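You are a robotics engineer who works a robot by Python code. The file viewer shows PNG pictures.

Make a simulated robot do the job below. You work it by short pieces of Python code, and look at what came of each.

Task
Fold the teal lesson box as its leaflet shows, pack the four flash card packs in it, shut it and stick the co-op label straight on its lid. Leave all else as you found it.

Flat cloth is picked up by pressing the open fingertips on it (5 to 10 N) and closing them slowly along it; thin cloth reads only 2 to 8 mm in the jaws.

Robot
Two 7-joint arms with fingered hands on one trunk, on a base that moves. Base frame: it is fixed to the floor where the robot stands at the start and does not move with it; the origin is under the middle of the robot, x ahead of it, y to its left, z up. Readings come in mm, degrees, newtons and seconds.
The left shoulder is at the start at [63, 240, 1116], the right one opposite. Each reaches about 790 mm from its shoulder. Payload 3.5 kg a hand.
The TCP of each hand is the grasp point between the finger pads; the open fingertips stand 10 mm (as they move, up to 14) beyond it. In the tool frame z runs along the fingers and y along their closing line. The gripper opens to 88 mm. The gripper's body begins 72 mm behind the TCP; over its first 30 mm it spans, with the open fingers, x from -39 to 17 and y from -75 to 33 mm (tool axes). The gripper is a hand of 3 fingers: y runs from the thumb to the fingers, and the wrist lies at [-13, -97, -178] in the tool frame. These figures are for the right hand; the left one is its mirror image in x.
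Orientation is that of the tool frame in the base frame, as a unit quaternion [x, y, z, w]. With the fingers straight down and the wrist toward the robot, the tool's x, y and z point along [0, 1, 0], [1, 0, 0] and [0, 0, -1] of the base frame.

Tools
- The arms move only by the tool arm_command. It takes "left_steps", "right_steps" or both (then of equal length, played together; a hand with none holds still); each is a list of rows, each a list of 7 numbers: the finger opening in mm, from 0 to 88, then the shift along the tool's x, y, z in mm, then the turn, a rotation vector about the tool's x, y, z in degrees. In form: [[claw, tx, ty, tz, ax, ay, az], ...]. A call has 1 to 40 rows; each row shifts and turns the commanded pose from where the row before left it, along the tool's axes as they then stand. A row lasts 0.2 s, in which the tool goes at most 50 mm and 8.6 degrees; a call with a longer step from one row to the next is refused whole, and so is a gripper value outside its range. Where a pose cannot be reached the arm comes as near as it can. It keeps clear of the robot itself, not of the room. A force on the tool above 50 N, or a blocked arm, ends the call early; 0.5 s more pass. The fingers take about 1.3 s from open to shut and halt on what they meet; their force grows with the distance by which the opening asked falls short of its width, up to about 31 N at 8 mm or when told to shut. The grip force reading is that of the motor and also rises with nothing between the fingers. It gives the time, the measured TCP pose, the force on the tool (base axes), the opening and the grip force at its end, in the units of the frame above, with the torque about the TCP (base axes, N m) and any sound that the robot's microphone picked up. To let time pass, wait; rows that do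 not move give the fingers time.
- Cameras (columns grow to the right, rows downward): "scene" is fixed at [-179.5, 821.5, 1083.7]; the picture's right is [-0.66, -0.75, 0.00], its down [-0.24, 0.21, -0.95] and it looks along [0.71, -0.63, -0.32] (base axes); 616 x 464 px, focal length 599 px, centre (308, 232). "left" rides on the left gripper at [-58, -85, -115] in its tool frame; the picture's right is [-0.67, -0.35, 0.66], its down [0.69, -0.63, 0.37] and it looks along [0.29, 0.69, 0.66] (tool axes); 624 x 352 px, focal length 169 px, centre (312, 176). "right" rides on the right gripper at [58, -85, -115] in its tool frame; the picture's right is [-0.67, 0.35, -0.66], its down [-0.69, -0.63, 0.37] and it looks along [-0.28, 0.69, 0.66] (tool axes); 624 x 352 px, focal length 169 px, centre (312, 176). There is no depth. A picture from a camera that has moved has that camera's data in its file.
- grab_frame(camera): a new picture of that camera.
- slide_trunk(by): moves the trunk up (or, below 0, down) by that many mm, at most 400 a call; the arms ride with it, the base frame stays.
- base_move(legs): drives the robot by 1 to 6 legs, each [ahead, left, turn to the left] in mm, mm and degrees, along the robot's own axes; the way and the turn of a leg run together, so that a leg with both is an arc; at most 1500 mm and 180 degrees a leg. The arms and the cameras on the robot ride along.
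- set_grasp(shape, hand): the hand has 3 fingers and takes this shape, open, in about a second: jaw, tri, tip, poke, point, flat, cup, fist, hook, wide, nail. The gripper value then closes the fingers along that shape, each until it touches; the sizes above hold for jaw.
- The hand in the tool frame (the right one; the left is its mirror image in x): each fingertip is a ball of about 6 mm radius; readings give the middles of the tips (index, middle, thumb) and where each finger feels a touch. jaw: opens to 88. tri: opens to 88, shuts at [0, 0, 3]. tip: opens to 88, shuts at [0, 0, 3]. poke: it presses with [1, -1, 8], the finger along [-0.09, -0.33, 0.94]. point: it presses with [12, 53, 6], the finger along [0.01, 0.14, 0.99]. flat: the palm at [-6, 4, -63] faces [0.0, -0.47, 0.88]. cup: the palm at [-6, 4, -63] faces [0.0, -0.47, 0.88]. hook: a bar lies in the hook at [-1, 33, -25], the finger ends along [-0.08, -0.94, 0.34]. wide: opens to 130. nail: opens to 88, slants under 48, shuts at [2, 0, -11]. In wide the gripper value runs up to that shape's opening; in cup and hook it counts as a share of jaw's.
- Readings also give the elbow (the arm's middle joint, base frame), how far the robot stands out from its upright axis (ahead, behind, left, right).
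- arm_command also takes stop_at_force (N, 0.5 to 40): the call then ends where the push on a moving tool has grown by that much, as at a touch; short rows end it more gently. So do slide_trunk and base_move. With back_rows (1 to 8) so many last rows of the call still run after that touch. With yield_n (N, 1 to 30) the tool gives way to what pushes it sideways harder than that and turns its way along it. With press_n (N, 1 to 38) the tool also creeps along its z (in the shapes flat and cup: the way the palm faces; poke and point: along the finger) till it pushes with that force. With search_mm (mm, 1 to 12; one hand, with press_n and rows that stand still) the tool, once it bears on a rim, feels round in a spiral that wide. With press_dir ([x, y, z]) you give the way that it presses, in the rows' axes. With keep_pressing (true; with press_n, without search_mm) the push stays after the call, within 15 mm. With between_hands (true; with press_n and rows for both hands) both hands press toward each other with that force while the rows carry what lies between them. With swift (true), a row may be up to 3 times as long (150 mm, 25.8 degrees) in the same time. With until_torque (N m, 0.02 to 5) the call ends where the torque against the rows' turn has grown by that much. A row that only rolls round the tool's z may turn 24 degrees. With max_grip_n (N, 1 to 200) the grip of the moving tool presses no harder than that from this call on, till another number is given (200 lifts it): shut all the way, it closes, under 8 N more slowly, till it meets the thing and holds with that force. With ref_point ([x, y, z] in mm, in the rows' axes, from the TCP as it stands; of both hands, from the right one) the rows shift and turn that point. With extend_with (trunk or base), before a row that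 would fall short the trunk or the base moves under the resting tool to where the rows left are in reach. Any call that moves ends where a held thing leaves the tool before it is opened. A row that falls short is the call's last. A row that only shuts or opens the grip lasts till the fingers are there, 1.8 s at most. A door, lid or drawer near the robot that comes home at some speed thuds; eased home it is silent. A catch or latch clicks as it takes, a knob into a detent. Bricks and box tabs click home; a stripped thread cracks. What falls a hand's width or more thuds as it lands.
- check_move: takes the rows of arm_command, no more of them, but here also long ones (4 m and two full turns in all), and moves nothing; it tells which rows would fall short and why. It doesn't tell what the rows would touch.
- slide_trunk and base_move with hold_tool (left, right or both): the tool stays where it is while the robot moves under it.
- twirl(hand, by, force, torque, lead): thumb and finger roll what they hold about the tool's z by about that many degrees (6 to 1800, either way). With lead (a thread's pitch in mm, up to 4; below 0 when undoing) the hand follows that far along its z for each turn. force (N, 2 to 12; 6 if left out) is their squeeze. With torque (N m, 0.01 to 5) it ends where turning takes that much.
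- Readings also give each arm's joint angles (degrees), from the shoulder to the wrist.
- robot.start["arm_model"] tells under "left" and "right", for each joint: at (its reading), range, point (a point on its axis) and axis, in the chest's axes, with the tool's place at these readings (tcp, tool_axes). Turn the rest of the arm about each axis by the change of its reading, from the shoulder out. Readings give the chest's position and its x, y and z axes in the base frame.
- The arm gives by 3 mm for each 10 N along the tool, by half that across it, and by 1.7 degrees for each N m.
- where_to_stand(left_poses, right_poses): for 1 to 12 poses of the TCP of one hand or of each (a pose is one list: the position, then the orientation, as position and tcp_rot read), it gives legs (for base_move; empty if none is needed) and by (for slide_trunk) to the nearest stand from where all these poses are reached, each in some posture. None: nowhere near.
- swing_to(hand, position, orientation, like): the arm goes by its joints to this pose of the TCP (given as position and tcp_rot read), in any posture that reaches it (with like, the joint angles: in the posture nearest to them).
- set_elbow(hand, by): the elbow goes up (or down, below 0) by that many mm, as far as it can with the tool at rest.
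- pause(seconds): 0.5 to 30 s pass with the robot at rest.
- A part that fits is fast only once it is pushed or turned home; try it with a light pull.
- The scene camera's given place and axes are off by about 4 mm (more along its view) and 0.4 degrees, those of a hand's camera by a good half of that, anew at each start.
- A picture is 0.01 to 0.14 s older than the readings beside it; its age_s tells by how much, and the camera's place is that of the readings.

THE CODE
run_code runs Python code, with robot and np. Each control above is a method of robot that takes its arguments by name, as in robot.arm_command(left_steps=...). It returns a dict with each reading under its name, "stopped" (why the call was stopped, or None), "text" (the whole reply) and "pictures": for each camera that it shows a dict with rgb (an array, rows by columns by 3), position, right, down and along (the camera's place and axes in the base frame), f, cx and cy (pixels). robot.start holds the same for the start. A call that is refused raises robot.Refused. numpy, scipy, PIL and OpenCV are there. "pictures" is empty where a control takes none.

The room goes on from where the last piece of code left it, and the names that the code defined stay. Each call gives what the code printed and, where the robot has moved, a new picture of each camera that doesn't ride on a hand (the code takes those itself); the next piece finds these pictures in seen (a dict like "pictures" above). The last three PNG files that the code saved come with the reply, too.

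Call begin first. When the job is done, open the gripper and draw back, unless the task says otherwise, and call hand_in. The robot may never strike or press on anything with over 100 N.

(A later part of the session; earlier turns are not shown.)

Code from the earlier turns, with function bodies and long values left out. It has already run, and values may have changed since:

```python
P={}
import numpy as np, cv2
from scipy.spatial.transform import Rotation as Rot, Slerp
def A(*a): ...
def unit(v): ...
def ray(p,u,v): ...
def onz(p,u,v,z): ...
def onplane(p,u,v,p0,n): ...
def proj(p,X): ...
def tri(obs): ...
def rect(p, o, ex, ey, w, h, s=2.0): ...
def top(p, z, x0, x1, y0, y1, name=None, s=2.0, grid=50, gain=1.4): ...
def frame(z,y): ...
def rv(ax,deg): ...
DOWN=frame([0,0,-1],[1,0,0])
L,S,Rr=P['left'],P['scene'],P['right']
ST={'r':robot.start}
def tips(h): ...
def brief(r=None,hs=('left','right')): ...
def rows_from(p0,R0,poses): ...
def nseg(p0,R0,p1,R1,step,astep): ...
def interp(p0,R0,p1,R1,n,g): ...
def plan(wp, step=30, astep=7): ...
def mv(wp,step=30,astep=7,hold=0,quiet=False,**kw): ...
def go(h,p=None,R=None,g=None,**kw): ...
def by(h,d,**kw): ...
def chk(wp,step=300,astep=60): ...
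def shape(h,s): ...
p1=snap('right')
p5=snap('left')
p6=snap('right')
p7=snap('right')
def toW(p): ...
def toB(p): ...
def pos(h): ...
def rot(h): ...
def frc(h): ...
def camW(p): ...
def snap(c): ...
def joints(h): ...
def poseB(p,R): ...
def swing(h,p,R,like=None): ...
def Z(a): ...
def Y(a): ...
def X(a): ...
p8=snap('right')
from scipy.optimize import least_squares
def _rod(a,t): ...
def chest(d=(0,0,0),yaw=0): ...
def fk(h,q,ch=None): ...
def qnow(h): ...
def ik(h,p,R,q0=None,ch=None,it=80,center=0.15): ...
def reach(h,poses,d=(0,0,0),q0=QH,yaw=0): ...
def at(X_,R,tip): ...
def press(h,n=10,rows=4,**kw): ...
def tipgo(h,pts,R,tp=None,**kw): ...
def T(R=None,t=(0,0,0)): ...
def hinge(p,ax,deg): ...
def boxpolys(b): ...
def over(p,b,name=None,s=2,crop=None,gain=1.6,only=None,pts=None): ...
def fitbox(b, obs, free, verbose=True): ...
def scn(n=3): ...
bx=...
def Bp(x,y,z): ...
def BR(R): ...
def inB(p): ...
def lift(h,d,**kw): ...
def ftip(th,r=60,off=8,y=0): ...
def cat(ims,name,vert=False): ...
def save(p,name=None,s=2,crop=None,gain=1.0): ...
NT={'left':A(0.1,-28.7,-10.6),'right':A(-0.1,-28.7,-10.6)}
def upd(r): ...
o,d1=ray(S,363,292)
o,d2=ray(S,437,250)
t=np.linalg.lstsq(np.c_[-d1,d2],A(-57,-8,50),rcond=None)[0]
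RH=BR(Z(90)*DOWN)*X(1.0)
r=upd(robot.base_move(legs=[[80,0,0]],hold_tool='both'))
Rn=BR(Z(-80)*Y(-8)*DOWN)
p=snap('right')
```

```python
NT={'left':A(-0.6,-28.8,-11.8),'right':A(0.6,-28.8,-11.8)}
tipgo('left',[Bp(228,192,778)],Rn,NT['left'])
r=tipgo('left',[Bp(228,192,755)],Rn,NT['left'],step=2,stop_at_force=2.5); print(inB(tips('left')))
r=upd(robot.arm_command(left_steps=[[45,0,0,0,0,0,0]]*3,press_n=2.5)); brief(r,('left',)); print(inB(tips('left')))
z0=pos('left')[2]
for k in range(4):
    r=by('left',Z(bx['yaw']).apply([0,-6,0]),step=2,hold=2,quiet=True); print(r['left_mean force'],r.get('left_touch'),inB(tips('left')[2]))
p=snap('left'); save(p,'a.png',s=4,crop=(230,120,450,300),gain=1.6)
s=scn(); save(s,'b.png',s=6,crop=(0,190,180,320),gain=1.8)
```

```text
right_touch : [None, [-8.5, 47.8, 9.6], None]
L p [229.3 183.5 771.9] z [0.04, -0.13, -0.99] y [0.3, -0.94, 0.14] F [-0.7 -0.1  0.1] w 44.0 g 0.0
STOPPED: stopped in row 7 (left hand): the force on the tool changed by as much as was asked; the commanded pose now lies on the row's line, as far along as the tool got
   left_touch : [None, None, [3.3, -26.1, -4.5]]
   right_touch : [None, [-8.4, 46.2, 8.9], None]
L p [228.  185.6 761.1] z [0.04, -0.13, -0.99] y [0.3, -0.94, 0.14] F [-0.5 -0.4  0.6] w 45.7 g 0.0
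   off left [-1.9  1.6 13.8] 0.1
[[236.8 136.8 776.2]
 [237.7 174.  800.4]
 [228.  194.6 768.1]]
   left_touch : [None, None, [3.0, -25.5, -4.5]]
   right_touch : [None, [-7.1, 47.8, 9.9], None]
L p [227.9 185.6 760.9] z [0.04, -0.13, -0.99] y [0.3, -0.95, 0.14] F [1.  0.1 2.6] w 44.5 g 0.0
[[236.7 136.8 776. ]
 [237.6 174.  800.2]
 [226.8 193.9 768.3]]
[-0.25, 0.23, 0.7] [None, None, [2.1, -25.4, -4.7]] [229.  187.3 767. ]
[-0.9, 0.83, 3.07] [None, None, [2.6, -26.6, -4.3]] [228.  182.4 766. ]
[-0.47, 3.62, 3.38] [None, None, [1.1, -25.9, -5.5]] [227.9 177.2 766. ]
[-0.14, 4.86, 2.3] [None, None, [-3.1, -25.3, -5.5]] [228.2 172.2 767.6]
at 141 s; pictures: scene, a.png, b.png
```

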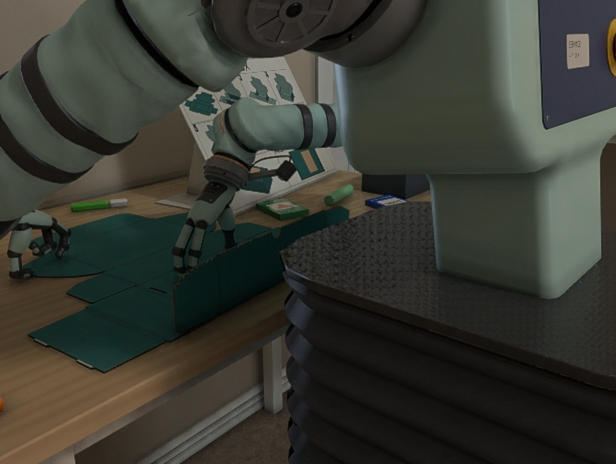

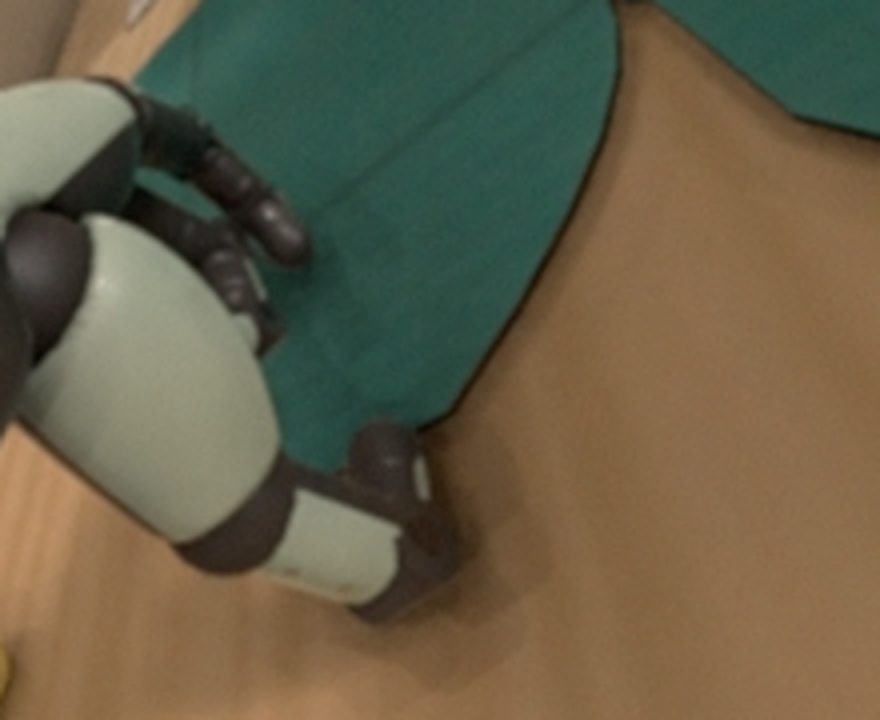

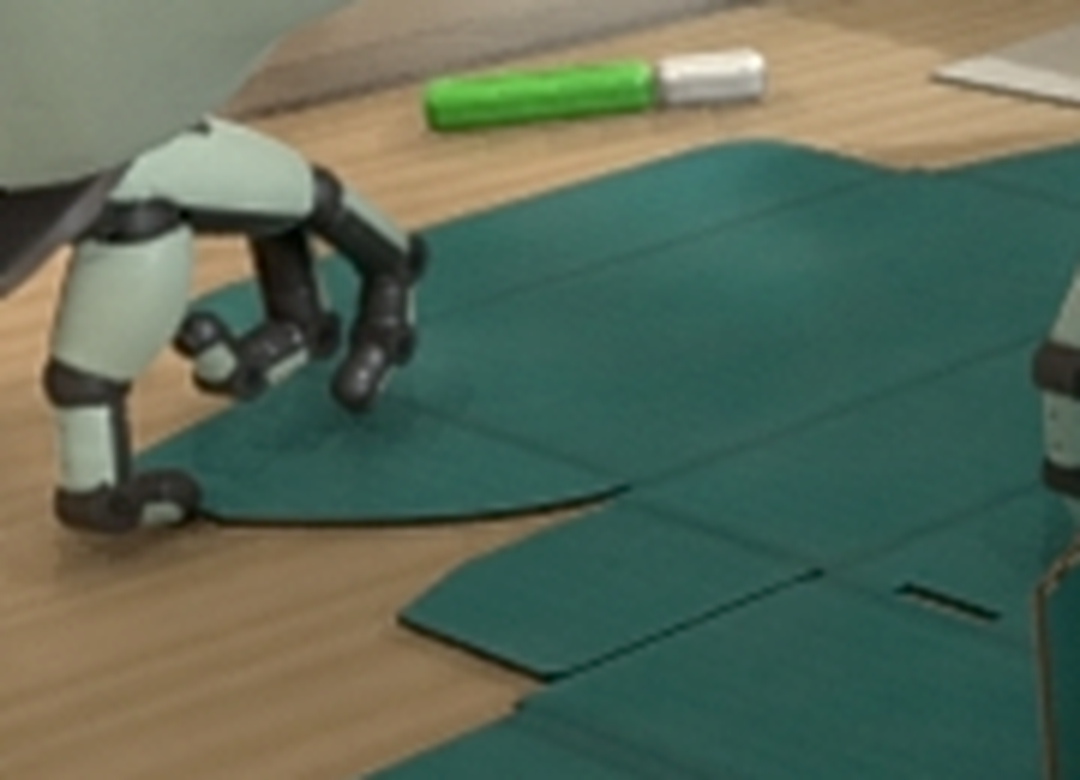

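```python
by('left',[0,15,0],quiet=True); lift('left',120); shape('left','jaw')
lift('right',140)
s=scn(); save(s,'a.png',s=4,crop=(0,190,320,390),gain=1.8)
p=snap('right'); top(p,762.5,-120,300,-300,300,'b.png',s=2)
pl=snap('left'); top(pl,762.5,-120,300,-300,300,'c.png',s=2)
```

```text
at 147 s; pictures: scene, a.png, b.png, c.png
```

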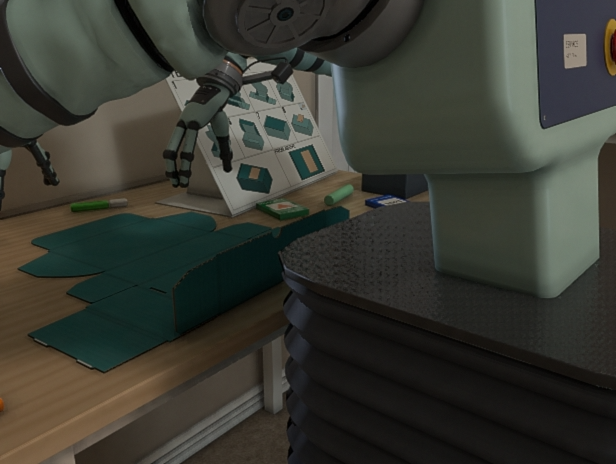

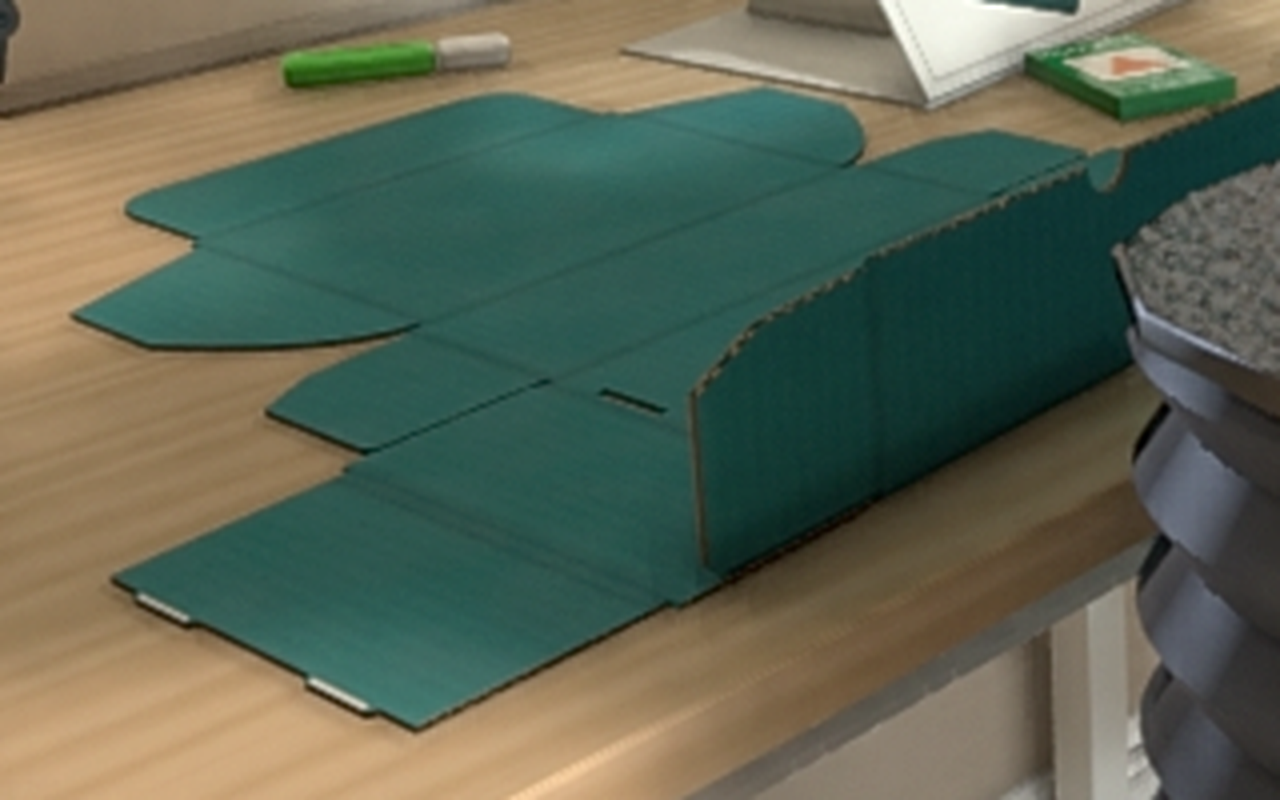

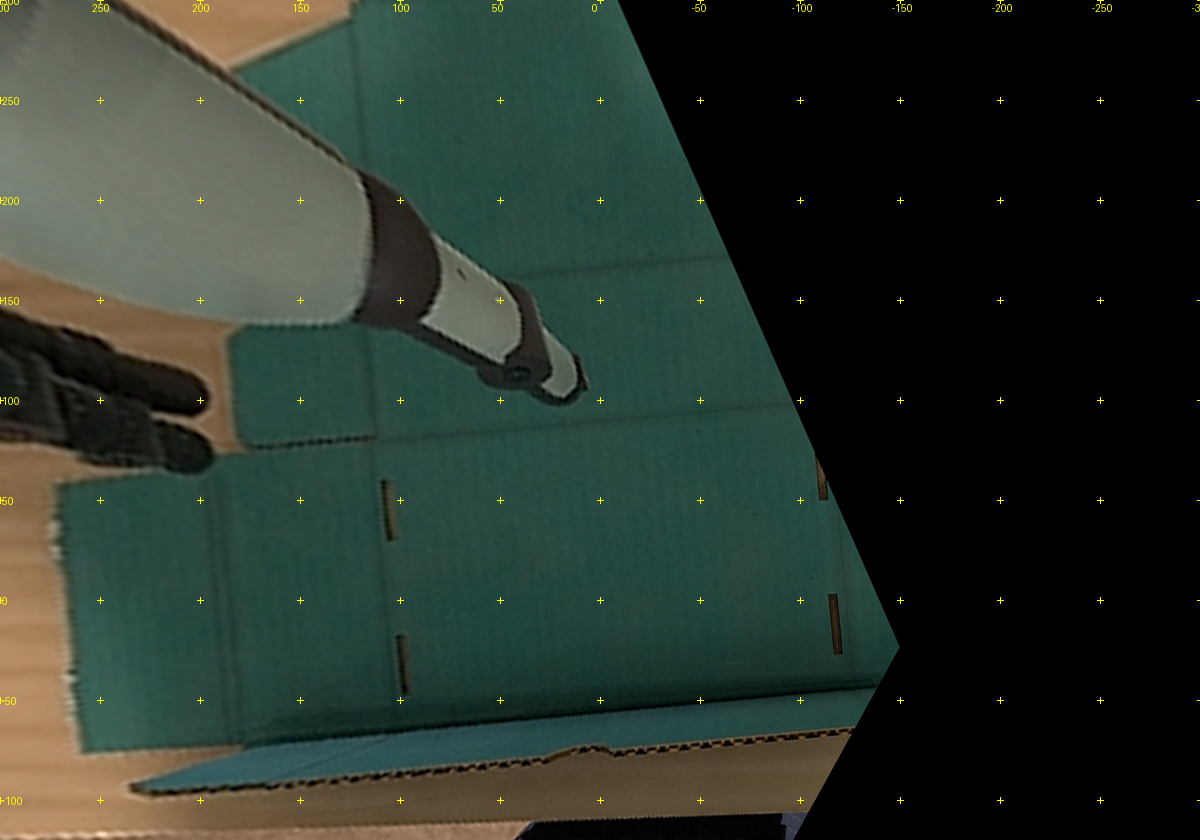

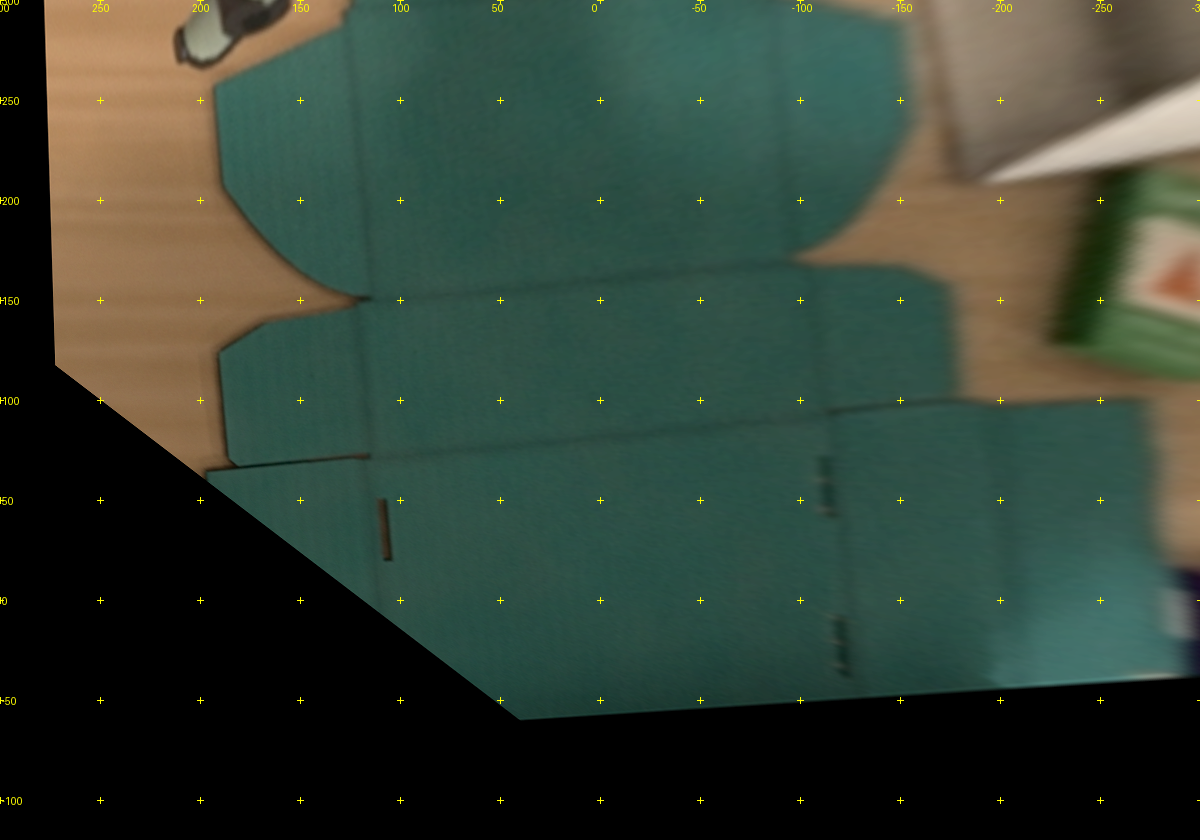

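```python
cal=[('left',camW(P['left']),0),('left',camW(p5),0),('right',camW(p6),0),('right',camW(p7),0),('right',p8,0),('right',camW(p1),0),('scene',camW(S),0),('right',p,1),('left',pl,1),('scene',snap('scene'),1)]
for (pr_,Rr_),(pl_,Rl_) in [(([40,-90,910],Z(55)*DOWN),([150,190,890],Z(-40)*DOWN)),(([60,-140,890],Z(20)*DOWN),([110,140,900],Z(-5)*DOWN)),(([20,-90,920],Z(5)*DOWN),([120,180,900],Z(-100)*DOWN))]:
    mv({'right':[(pr_,Rr_)],'left':[(pl_,Rl_)]},hold=2)
    cal+=[('left',snap('left'),1),('right',snap('right'),1)]
from scipy.ndimage import map_coordinates
def teal(p):
    a=p['rgb'].astype(float); return (a[...,1]-a[...,0])/(a[...,1]+a[...,0]+8)
def adj(p,c):
    Rm=np.stack([p['right'],p['down'],p['along']],1); q=dict(p)
    q['position']=p['position']+Rm@np.array(c[:3]); Rm=Rm@Rot.from_rotvec(np.radians(c[3:6])).as_matrix()
    q['right'],q['down'],q['along']=Rm.T; return q
def edgepts(front):
    Pq=boxpolys(dict(z=0)); E=[]
    def e(n,i,j): E.append((Pq[n][i],Pq[n][j],Pq[n].mean(0)))
    e('tuck',1,2);e('tuck',4,5);e('tuck',7,0)
    for n in 'lr':
        e('d'+n,3,4);e('d'+n,4,5);e('eb'+n,1,2);e('eb'+n,2,3);e('i'+n,2,3);e('i'+n,0,1)
        if front: e('ef'+n,1,2);e('ef'+n,2,3)
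    out=[]
    for a,b,c_ in E:
        t=unit(b-a); nn=np.cross(t,[0,0,1]); nn*=np.sign(nn@(a-c_))
        for f in (0.2,0.4,0.6,0.8): out.append((a+(b-a)*f,nn))
    return out
CC={'left':np.zeros(6),'right':np.zeros(6),'scene':np.zeros(6)}; poses=[A(3,1,0.2),A(17,-8,5.5)]; zt=762.5
def BW(k,q): return Z(poses[k][2]).apply(q)+A(poses[k][0],poses[k][1],zt)
for it in range(4):
    obs=[]
    for ci,(cn,pp,k) in enumerate(cal):
        q=adj(pp,CC[cn]); tm=teal(pp); H,Wd=tm.shape; rg=9 if it<2 else 6
        for a,nn in edgepts(k==0):
            t=np.arange(-rg-4,rg+4.1,0.25); Xs=BW(k,a+t[:,None]*nn)
            if ((Xs-q['position'])@q['along']).min()<20: continue
            uv=proj(q,Xs)
            if uv.min()<2 or uv[:,0].max()>Wd-2 or uv[:,1].max()>H-2 or np.linalg.norm(uv[0]-uv[-1])<5: continue
            v=map_coordinates(tm,[uv[:,1]-.5,uv[:,0]-.5],order=1)
            if v[:6].mean()<0.25 or v[-6:].mean()>-0.06: continue
            i=np.argmax(v<v[:6].mean()*0.55+v[-6:].mean()*0.45); obs.append((ci,uv[i],a,nn,min(1.5,np.linalg.norm(uv[0]-uv[-1])/(t[-1]-t[0]))))
    def res(x):
        cc={'left':x[:6],'right':x[6:12],'scene':x[12:18]}; out=[]
        qs=[adj(pp,cc[cn]) for cn,pp,k in cal]; Rk=[Z(-x[20]).as_matrix(),Z(-x[23]).as_matrix()]
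        for ci,uv,a,nn,w in obs:
            k=cal[ci][2]; Xw=onz(qs[ci],uv[0],uv[1],zt); out.append(w*(Rk[k]@(Xw-A(x[18+3*k],x[19+3*k],zt))-a)@nn)
        return np.r_[out,x[:12]/np.tile([2.5]*3+[.3]*3,2)*1.5,x[12:18]/A(4,4,6,.4,.4,.4)*1.5]
    o=least_squares(res,np.r_[CC['left'],CC['right'],CC['scene'],poses[0],poses[1]],loss='soft_l1')
    x=o.x; CC={'left':x[:6],'right':x[6:12],'scene':x[12:18]}; poses=[x[18:21],x[21:24]]
print(len(obs),{k:np.round(v,2).tolist() for k,v in CC.items()},poses)
ci_=np.array([o_[0] for o_ in obs]); rr=o.fun[:len(obs)]
print([(cal[i][0],int((ci_==i).sum()),round(float(np.sqrt(np.mean(rr[ci_==i]**2))),1)) for i in range(len(cal)) if (ci_==i).any()])
```

```text
R p [ 39. -90. 912.] z [-0.0, -0.0, -1.0] y [0.57, 0.82, -0.0] F [-0.7 -0.  -0.6] w 77.2 g 0.1
L p [150.  190.1 890.3] z [-0.0, 0.0, -1.0] y [0.76, -0.65, -0.0] F [-0.9 -0.3 -0.4] w 79.2 g 0.0
R p [  59.  -141.2  888.6] z [0.0, -0.0, -1.0] y [0.94, 0.34, 0.0] F [ 0.4 -0.8  0.2] w 77.2 g 0.1
L p [109.1 138.2 903.7] z [0.0, -0.0, -1.0] y [1.0, -0.08, 0.0] F [ 0.2 -0.9 -0.1] w 79.2 g 0.1
   off left [-0.9 -1.8  3.7] 0.3
R p [ 19.  -88.8 919.4] z [0.0, -0.0, -1.0] y [1.0, 0.09, 0.0] F [-0.6 -0.4 -0.1] w 77.2 g 0.0
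L p [119.6 180.8 897.1] z [-0.0, -0.0, -1.0] y [-0.18, -0.98, 0.0] F [-0.3 -0.1  0.4] w 79.2 g 0.0
   off left [-0.4  0.8 -2.9] 0.4
561 {'left': [0.25, 2.05, 2.99, 0.13, -0.67, 0.01], 'right': [-0.02, -0.91, -2.73, 0.15, 0.05, 0.02], 'scene': [4.47, -2.52, -3.39, -0.05, -0.18, 0.13]} [array([1.1, 2.5, 0.3]), array([13.8, -6.2,  5.4])]
[('left', 37, 0.8), ('left', 37, 0.7), ('right', 22, 0.7), ('right', 42, 0.9), ('right', 42, 0.5), ('right', 29, 0.5), ('scene', 56, 0.6), ('right', 14, 0.4), ('left', 27, 1.2), ('scene', 38, 0.6), ('left', 40, 0.6), ('right', 34, 0.7), ('left', 39, 1.0), ('right', 32, 0.5), ('left', 34, 0.8), ('right', 38, 0.6)]
at 155 s; pictures: scene
```

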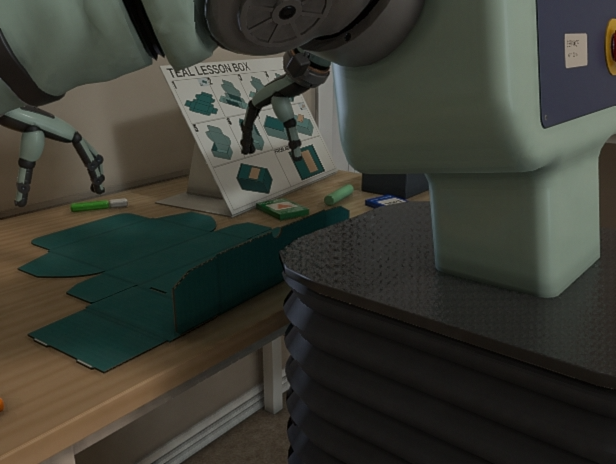

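```python
def snap(c):
    r=robot.grab_frame(camera=c); upd(r); return adj(camW(r['pictures'][c]),CC[c])
def scn(n=3):
    ps=[snap('scene') for i in range(n)]; p=ps[-1]; p['rgb']=np.mean([q['rgb'].astype(float) for q in ps],0).astype(np.uint8); return p
bx=dict(x=13.8,y=-6.2,yaw=5.4,z=761.5,f=90)
def hold(h,xb,yb,R,n=15,g=78,zup=786):
    go(h,Bp(xb,yb,zup),R,g=g,hold=2,quiet=True)
    go(h,Bp(xb,yb,760),stop_at_force=3,step=3,quiet=True)
    press(h,n); print(inB(tips(h)))
RLh=BR(Z(-90)*DOWN)*X(2.5)
Rg=BR(DOWN)
mv({'right':[(Bp(-74.5,-55,890),Rg,50)],'left':[(Bp(118,50,860),RLh,78)]},hold=2); joints('right')
hold('left',118,50,RLh,15)
go('right',Bp(-74.5,-55,820),Rg,hold=1); joints('right')
pp=snap('right'); over(pp,bx,'a.png')
```

```text
R p [ -9.2 -78.9 908.9] z [0.0, -0.0, -1.0] y [1.0, 0.09, 0.0] F [0.5 1.3 0.2] w 49.5 g 0.0
L p [123.8 104.9 873.7] z [-0.0, 0.03, -1.0] y [-0.01, -1.0, -0.03] F [ 0.3  0.5 -0.2] w 77.0 g 0.0
   off right [ 46.  -10.9  18.9] 0.2
   off left [-2.8 50.2 13.7] 6.1
right [53.8, 34.8, -53.0, 144.3, 100.2, -163.0, 153.1] elbow [ -64.7 -359.2  967.1]
STOPPED: stopped in row 6 (left hand): the force on the tool changed by as much as was asked; the commanded pose now lies on the row's line, as far along as the tool got
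   left_touch : [None, [7.3, 45.9, 9.5], None]
L p [128.2  55.9 775.7] z [-0.0, 0.04, -1.0] y [0.09, -1.0, -0.04] F [0.3 0.3 0.8] w 76.7 g 0.1
   off left [ 1.6  1.2 15.7] 0.3
   left_touch : [None, [7.7, 45.4, 8.8], None]
L p [127.7  54.2 773.1] z [0.0, 0.02, -1.0] y [0.09, -1.0, -0.02] F [ 0.7  2.5 14.8] w 75.6 g 0.1
[[114.3   4.5 768.4]
 [127.5   5.2 770.5]
 [119.2  93.8 772.2]]
   left_touch : [None, [7.6, 45.3, 10.5], None]
R p [-54.3 -68.9 819. ] z [0.0, -0.0, -1.0] y [1.0, 0.09, 0.0] F [-0.5  0.3  0.2] w 49.7 g 0.0
right [37.4, 31.5, -65.7, 141.5, 58.8, -143.4, 132.1] elbow [-137.9 -358.9  896.7]
at 163 s; pictures: scene, a.png
```

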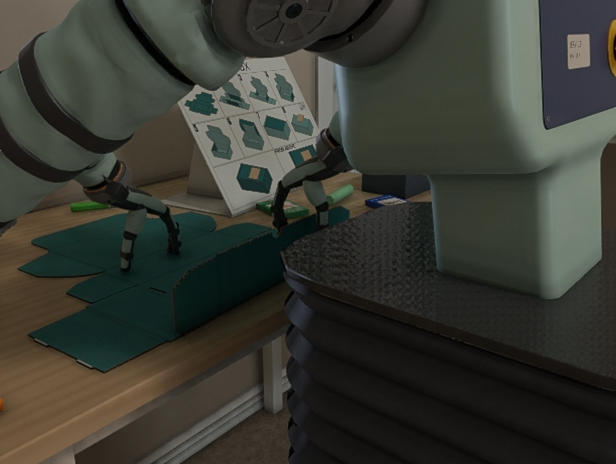

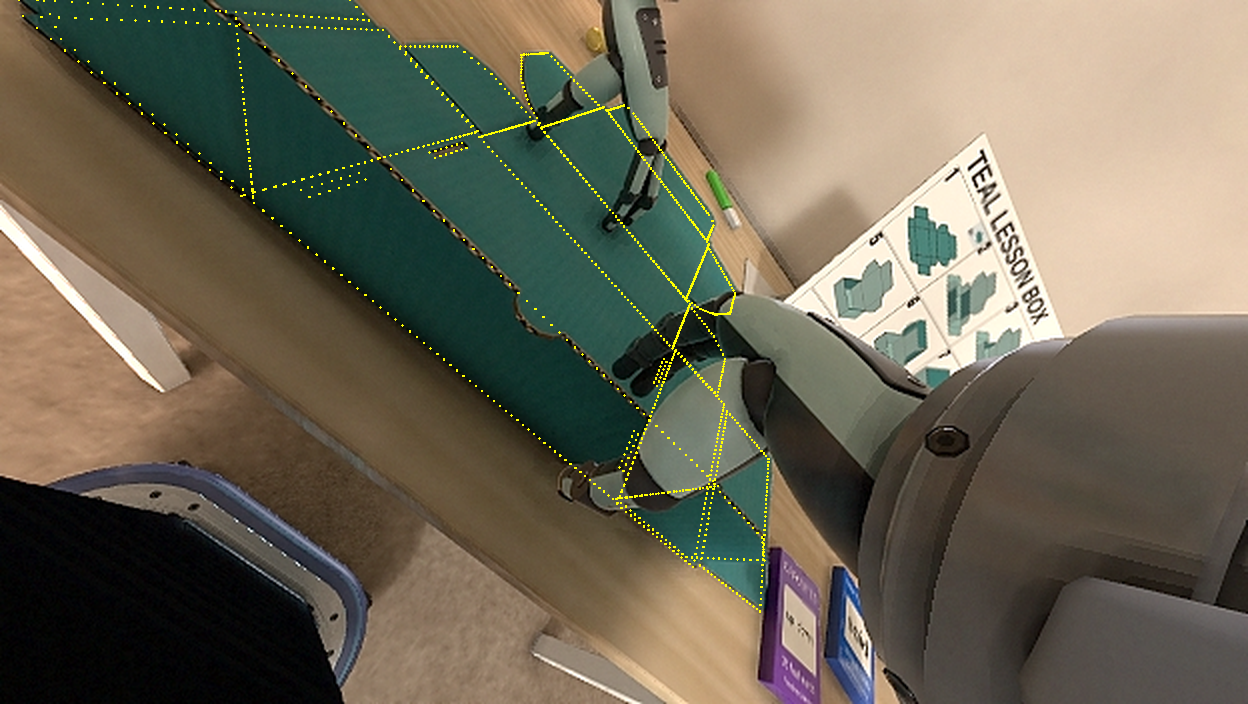

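```python
_mv=mv
def mv(wp,step=30,astep=7,hold=0,quiet=False,tol=9,**kw):
    tg={h:v[-1][0] for h,v in plan(wp,step,astep).items()}
    r=_mv(wp,step,astep,hold,quiet,**kw)
    if not r['stopped'] and 'press_n' not in kw and 'yield_n' not in kw:
        for h in wp:
            if np.linalg.norm(pos(h)-tg[h])>tol:
                print(r['text']); raise RuntimeError('fell short %s %s'%(h,pos(h)-tg[h]))
    return r
lift('left',25)
go('right',Bp(-74.5,-55,860),quiet=True)
r=upd(robot.base_move(legs=[[-80,0,0]],hold_tool='both')); brief(r); joints('left'); joints('right')
def tilt_pose(a,pa,yb=-55,h=58):
    # pinch point on the front wall while the bottom turns about the back crease by a
    q=A(74.5,yb,761.5)+Y(a).apply([-149,0,h]); R=BR(Y(pa)*DOWN)
    return at(Bp(*q),R,[0,0,3]),R
path=[tilt_pose(a,a*0.75) for a in (0,10,20,30,40,48)]
reach('right',path,q0=qnow('right'))
chk({'right':path})
```

```text
L p [129.   55.  791.9] z [-0.01, 0.04, -1.0] y [0.09, -1.0, -0.04] F [0.1 0.5 0.8] w 76.3 g 0.0
R p [-53.4 -67.7 853.4] z [-0.0, -0.0, -1.0] y [1.0, 0.09, -0.0] F [-0.4 -0.1  0.5] w 49.7 g 0.0
left [63.9, 28.9, -47.8, 63.8, 106.2, -78.3, -30.0] elbow [-108.3  302.6  995.4]
right [22.7, 6.1, -33.5, 132.3, 44.1, -139.8, 85.2] elbow [-288.5 -250.1  841. ]
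r [-55 -68 822] q [  17    6  -34  129   32 -126   74] err 0 0 elb [-317 -253  832] wr [-150  -90 1000]
r [-43 -67 847] q [  21   -7  -24  126   42 -143   73] err 0 0 elb [-298 -190  842] wr [-114  -86 1037]
r [-26 -65 870] q [  28  -20  -11  119   46 -159   72] err 0 0 elb [-277 -124  870] wr [ -72  -82 1067]
r [ -5 -63 889] q [  36  -20   -5  111   50 -161   74] err 16 5 elb [-247 -120  884] wr [ -35  -79 1074]
r [ 18 -61 904] q [  45  -20    3  100   51 -161   73] err 31 8 elb [-211 -114  908] wr [  15  -74 1081]
r [ 39 -59 913] q [  57  -20   14   84   49 -161   72] err 42 7 elb [-172 -105  947] wr [  74  -67 1089]
every row is in reach
right fingertips at the last pose, as now bent (base frame): [[531.0, 333.0, 893.0], [534.0, 320.0, 894.0], [483.0, 317.0, 930.0]]
at 167 s; pictures: scene
```

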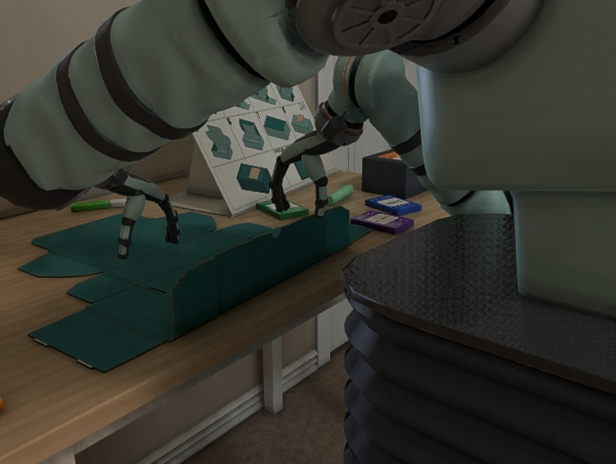

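```python
def tilt_pose(a,pa,yb=-55,h=58,roll=35):
    q=A(74.5,yb,761.5)+Y(a).apply([-149,0,h]); R=BR(Y(pa)*X(roll)*DOWN)
    return at(Bp(*q),R,[0,0,3]),R
for roll in (0,35):
    path=[tilt_pose(a,a*0.75,roll=roll) for a in (0,16,32,48)]
    reach('right',path,q0=[40,60,-30,120,80,-80,40])
r=upd(robot.set_elbow(hand='right',by=180)); brief(r); joints('right')
```

```text
r [-55 -68 822] q [  21   11  -37  130   38 -128   82] err 0 0 elb [-295 -279  839] wr [-150  -90 1000]
r [-33 -66 861] q [  24  -18  -15  122   39 -150   65] err 0 0 elb [-294 -133  860] wr [ -89  -84 1055]
r [ -1 -63 892] q [  37  -20   -4  110   50 -161   74] err 19 6 elb [-240 -119  888] wr [ -26  -78 1075]
r [ 39 -59 913] q [  57  -20   14   84   49 -161   72] err 42 7 elb [-172 -105  947] wr [  74  -67 1089]
r [-55 -70 822] q [ 15  35 -31 131  47 -75  81] err 0 0 elb [-319 -399  875] wr [-141 -191  960]
r [-33 -68 861] q [ 35  46 -38 128  69 -82 100] err 0 0 elb [-223 -428  943] wr [ -88 -186 1016]
r [ -1 -65 892] q [ 60  56 -54 117  90 -73 103] err 0 0 elb [-151 -436 1045] wr [ -22 -179 1058]
r [ 38 -61 913] q [ 72  52 -60  99 112 -78  95] err 0 0 elb [-116 -406 1080] wr [  52 -172 1082]
L p [128.8  56.1 793.3] z [-0.0, 0.04, -1.0] y [0.09, -1.0, -0.04] F [1.1 0.5 0.3] w 76.3 g 0.0
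R p [-53.5 -67.7 853.4] z [0.0, -0.0, -1.0] y [1.0, 0.09, 0.0] F [-0.7 -0.   0.2] w 49.7 g 0.1
right [63.8, 42.0, -71.0, 134.0, 69.5, -122.4, 133.4] elbow [-125.8 -371.2 1016.4]
at 169 s; pictures: scene
```

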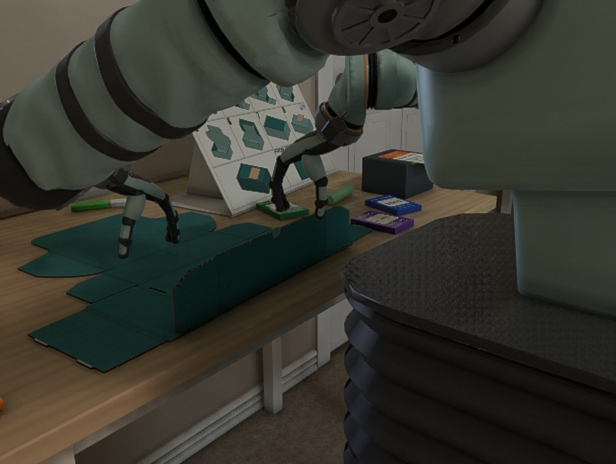

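```python
RLh=BR(Z(-90)*DOWN)*X(-1.5)
hold('left',118,50,RLh,15)
p0,R0=tilt_pose(0,0,yb=-45)
go('right',p0+A(0,0,45),R0); joints('right')
go('right',p0,R0,step=10)
r=go('right',g=0,hold=3,max_grip_n=14); print(r.get('right_touch'),r['right_fingertips']); joints('right')
pp=snap('right'); over(pp,bx,'a.png')
chk({'right':[tilt_pose(a,a*0.75,yb=-45) for a in (10,20,30,40,48)]})
```

```text
STOPPED: stopped in row 7 (left hand): the force on the tool changed by as much as was asked; the commanded pose now lies on the row's line, as far along as the tool got
   left_touch : [None, None, [0.4, -45.8, 7.8]]
L p [128.4  54.  772.4] z [0.01, -0.03, -1.0] y [0.1, -0.99, 0.03] F [0.2 0.1 1.7] w 76.3 g 0.1
   off left [ 1.8 -0.7 12.4] 0.2
   left_touch : [None, [7.9, 46.0, 9.1], [-0.9, -47.4, 6.8]]
L p [127.1  52.8 771.7] z [0.01, -0.02, -1.0] y [0.1, -0.99, 0.03] F [-1.  -0.5 15.7] w 78.0 g 0.1
[[114.    3.  769.2]
 [128.    3.  770.1]
 [117.8  94.3 767.6]]
   left_touch : [None, [6.9, 47.3, 9.2], [-0.7, -47.8, 7.5]]
R p [-55.8 -58.7 866.1] z [-0.05, 0.57, -0.82] y [1.0, 0.09, 0.0] F [0.  0.2 0.5] w 49.7 g 0.0
right [43.8, 56.7, -57.4, 137.3, 42.8, -68.7, 115.7] elbow [-208.3 -456.6  993.7]
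   left_touch : [None, [7.7, 46.9, 9.9], [-1.4, -51.3, 7.9]]
R p [-55.7 -58.5 823.6] z [-0.05, 0.57, -0.82] y [1.0, 0.09, 0.0] F [ 0.1 -0.1 -0.3] w 49.7 g 0.1
   left_touch : [None, [7.0, 46.4, 8.7], [-1.8, -50.2, 7.3]]
   right_touch : [[8.1, -2.7, 3.3], [-9.2, -0.5, 3.0], [1.0, -4.5, 2.3]]
R p [-55.8 -61.  824. ] z [-0.05, 0.57, -0.82] y [1.0, 0.09, 0.0] F [-0.4 -1.3 -0.1] w 0.0 g 14.3
   off right [-0.1 -2.5  0.4] 0.1
[[8.1, -2.7, 3.3], [-9.2, -0.5, 3.0], [1.0, -4.5, 2.3]] [[7.9, 1.0, 3.2], [-9.4, 3.0, 1.6], [0.9, -8.6, 3.4]]
right [39.5, 54.8, -60.5, 132.3, 34.4, -62.5, 113.2] elbow [-223.5 -454.8  972.9]
every row is in reach
right fingertips at the last pose, as now bent (base frame): [[508.0, 342.0, 913.0], [508.0, 327.0, 904.0], [500.0, 334.0, 915.0]]
at 179 s; pictures: scene, a.png
```

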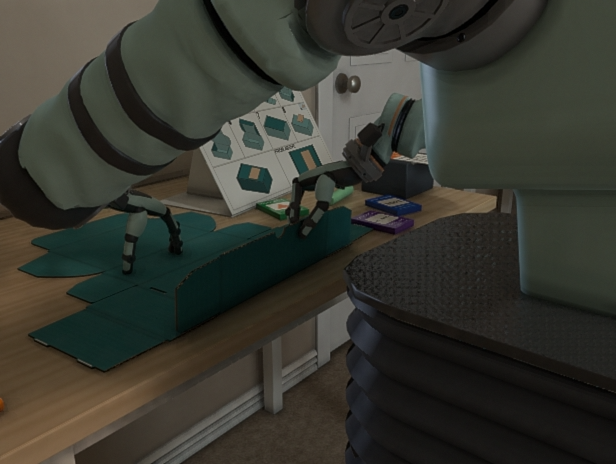

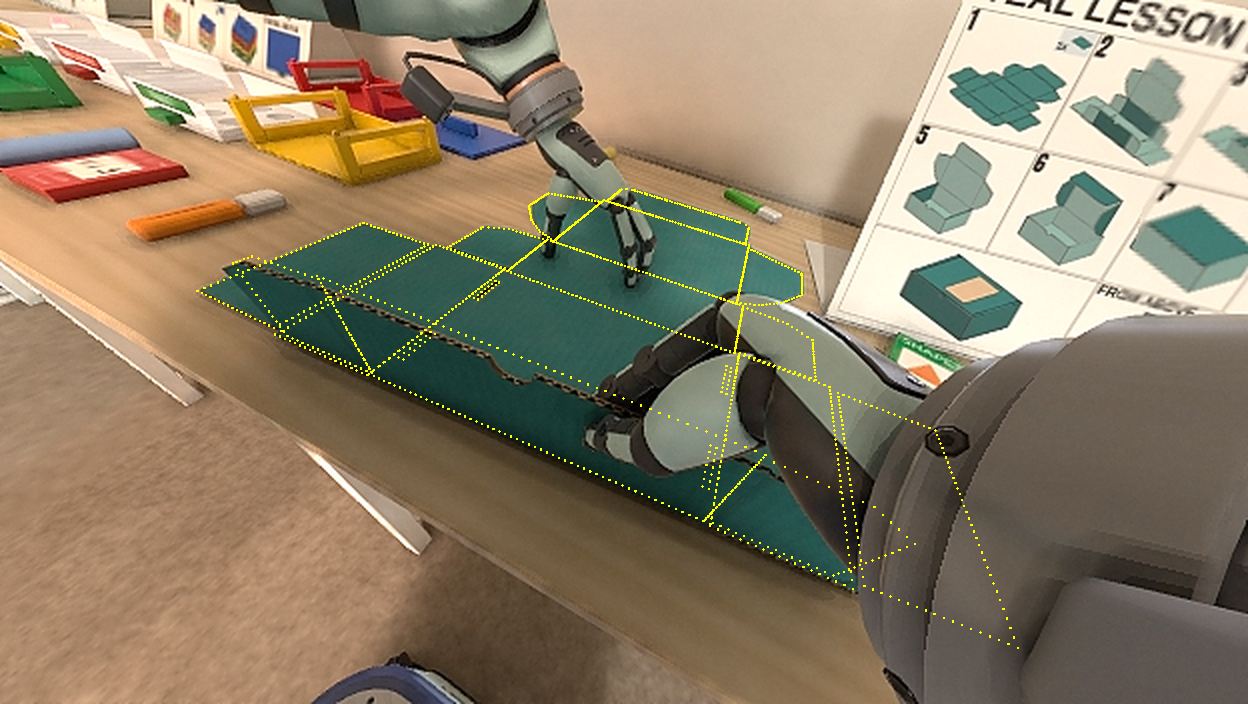

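```python
def tp(a): 
    p,R=tilt_pose(a,a*0.85,yb=-47,h=60); return p+R.apply([0,2,0]),R
for aa in ([5,10,15],[20,25,30],[35,40]):
    r=mv({'right':[tp(a) for a in aa]},step=5,astep=2,hold=2,quiet=True)
    print(aa[-1],r['right_mean force'],frc('left'),r.get('right_touch'),r['right_grasp_force'])
    if r['stopped']: break
pp=snap('right'); save(pp,'a.png',gain=1.5)
s=scn(); save(s,'b.png',s=3,crop=(0,110,400,400),gain=1.8)
```

```text
15 [-0.9, -0.53, -2.3] [-0.4  2.2 16.1] [[6.3, -2.1, 2.9], [-9.9, -1.2, 3.0], [1.3, -3.7, 1.9]] 14.0
30 [-1.43, -0.87, -1.66] [-0.2  0.7 15. ] [[6.6, 0.5, 2.6], [-9.2, -1.1, 1.8], [0.0, -4.0, 2.4]] 13.7
40 [-1.58, 0.57, -1.31] [ 0.9  0.7 15.5] [[6.0, -0.2, 3.9], [-8.7, -0.2, 1.7], [-0.3, -2.5, 2.4]] 14.0
at 186 s; pictures: scene, a.png, b.png
```

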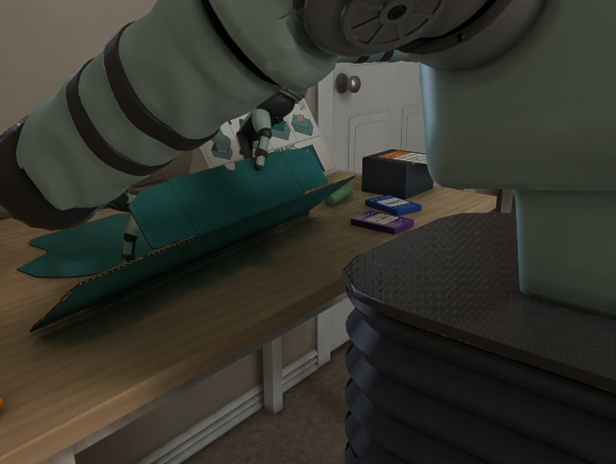

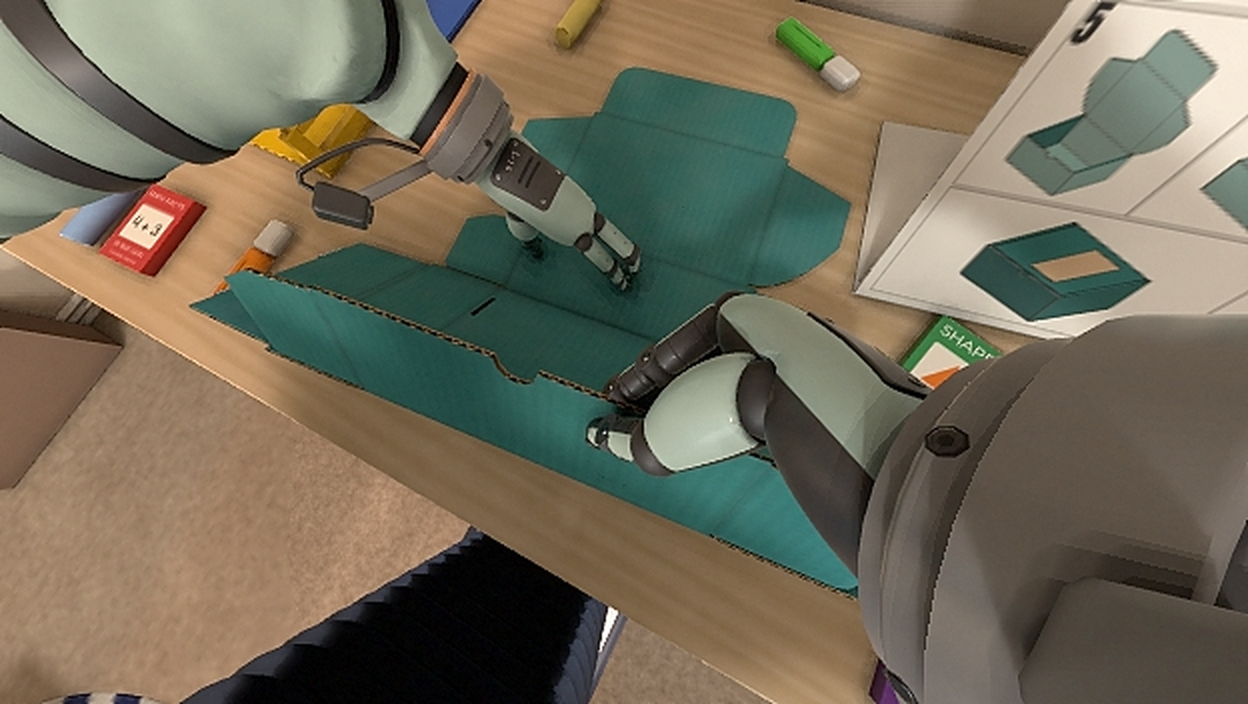

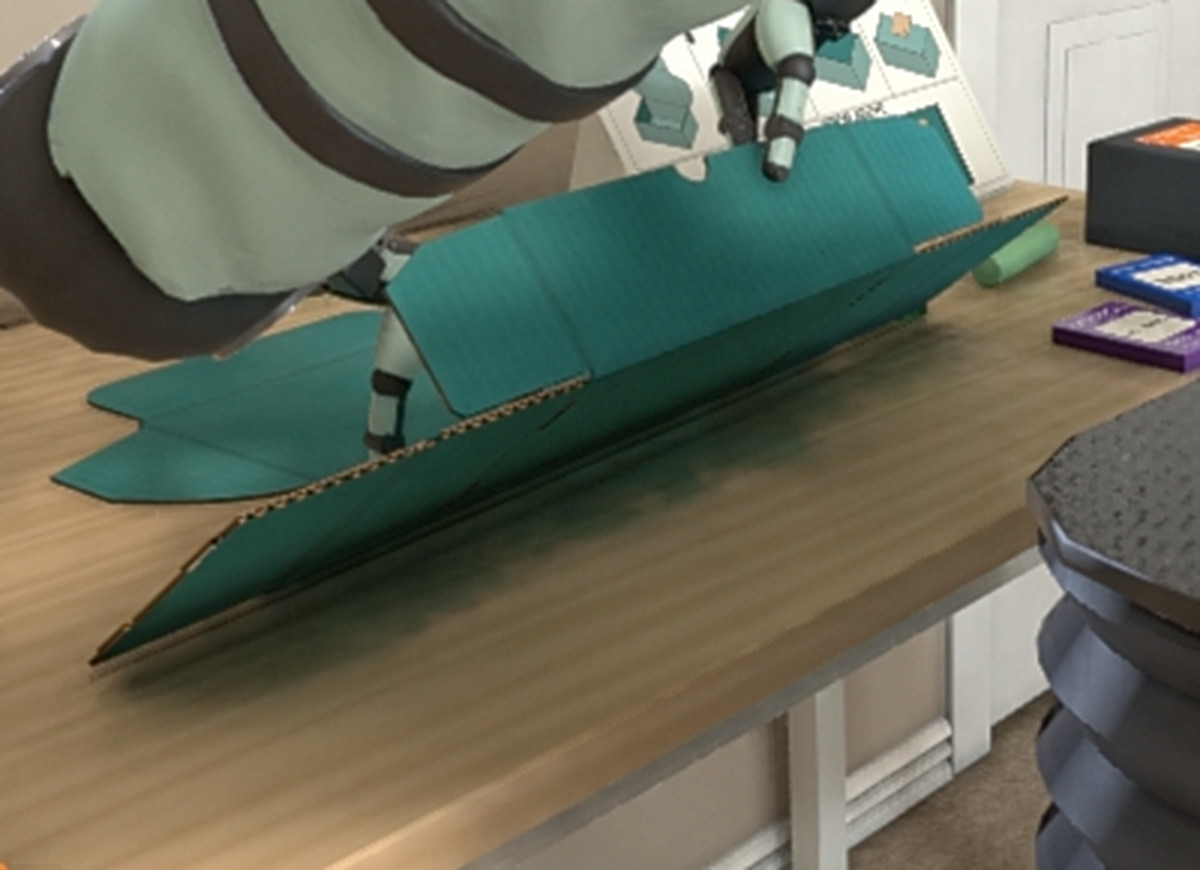

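```python
r=mv({'right':[tp(a) for a in (45,50)]},step=5,astep=2,hold=2,quiet=True); print(r['right_mean force'],frc('left'),r.get('right_touch'))
r=mv({'right':[tp(a) for a in (45,40,35,30,24)]},step=6,astep=3,hold=2,quiet=True); print(r['right_mean force'],frc('left'),r.get('right_touch'))
lift('left',30); mv({'left':[(Bp(90,200,880),None),(Bp(60,300,900),None)]},quiet=True)
r=mv({'right':[tp(a) for a in (20,15,10,5)]},step=6,astep=3,hold=2,quiet=True); print(r['right_mean force'],r.get('right_touch'))
bx_old=dict(bx); bx.update(x=-22,y=20,yaw=2.5)
r=mv({'right':[tp(4)]},step=3,astep=0.5,hold=2,quiet=True); print(r['right_mean force'],r.get('right_touch'))
r=mv({'right':[tp(0)]},step=3,astep=1,hold=2,quiet=True); print(r['right_mean force'],r.get('right_touch'))
pp=snap('right'); over(pp,{**bx,'b':20},'a.png')
s=scn(); over(s,{**bx,'b':20},'b.png',s=3,crop=(0,110,400,400))
```

```text
[-1.19, -2.87, -1.02] [-0.3  1.2 15.3] [[6.4, -0.2, 2.7], [-9.1, 0.5, 1.9], [0.1, -3.1, 1.5]]
[0.35, -1.13, -0.41] [ 0.   1.7 13.7] [[4.9, 0.1, 3.0], [-8.1, 0.0, 3.0], [-0.9, -2.5, 1.9]]
[0.41, 0.15, -0.13] [[4.0, 0.5, 2.3], [-9.3, 0.7, 3.2], [0.1, -3.2, 2.3]]
[-0.16, -0.1, -0.03] [[4.3, -0.8, 2.4], [-9.7, 0.9, 3.3], [-0.1, -3.4, 1.7]]
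[0.17, -0.1, -0.33] [[4.4, -0.8, 2.5], [-8.7, 0.2, 3.2], [-0.1, -3.5, 2.3]]
at 204 s; pictures: scene, a.png, b.png
```

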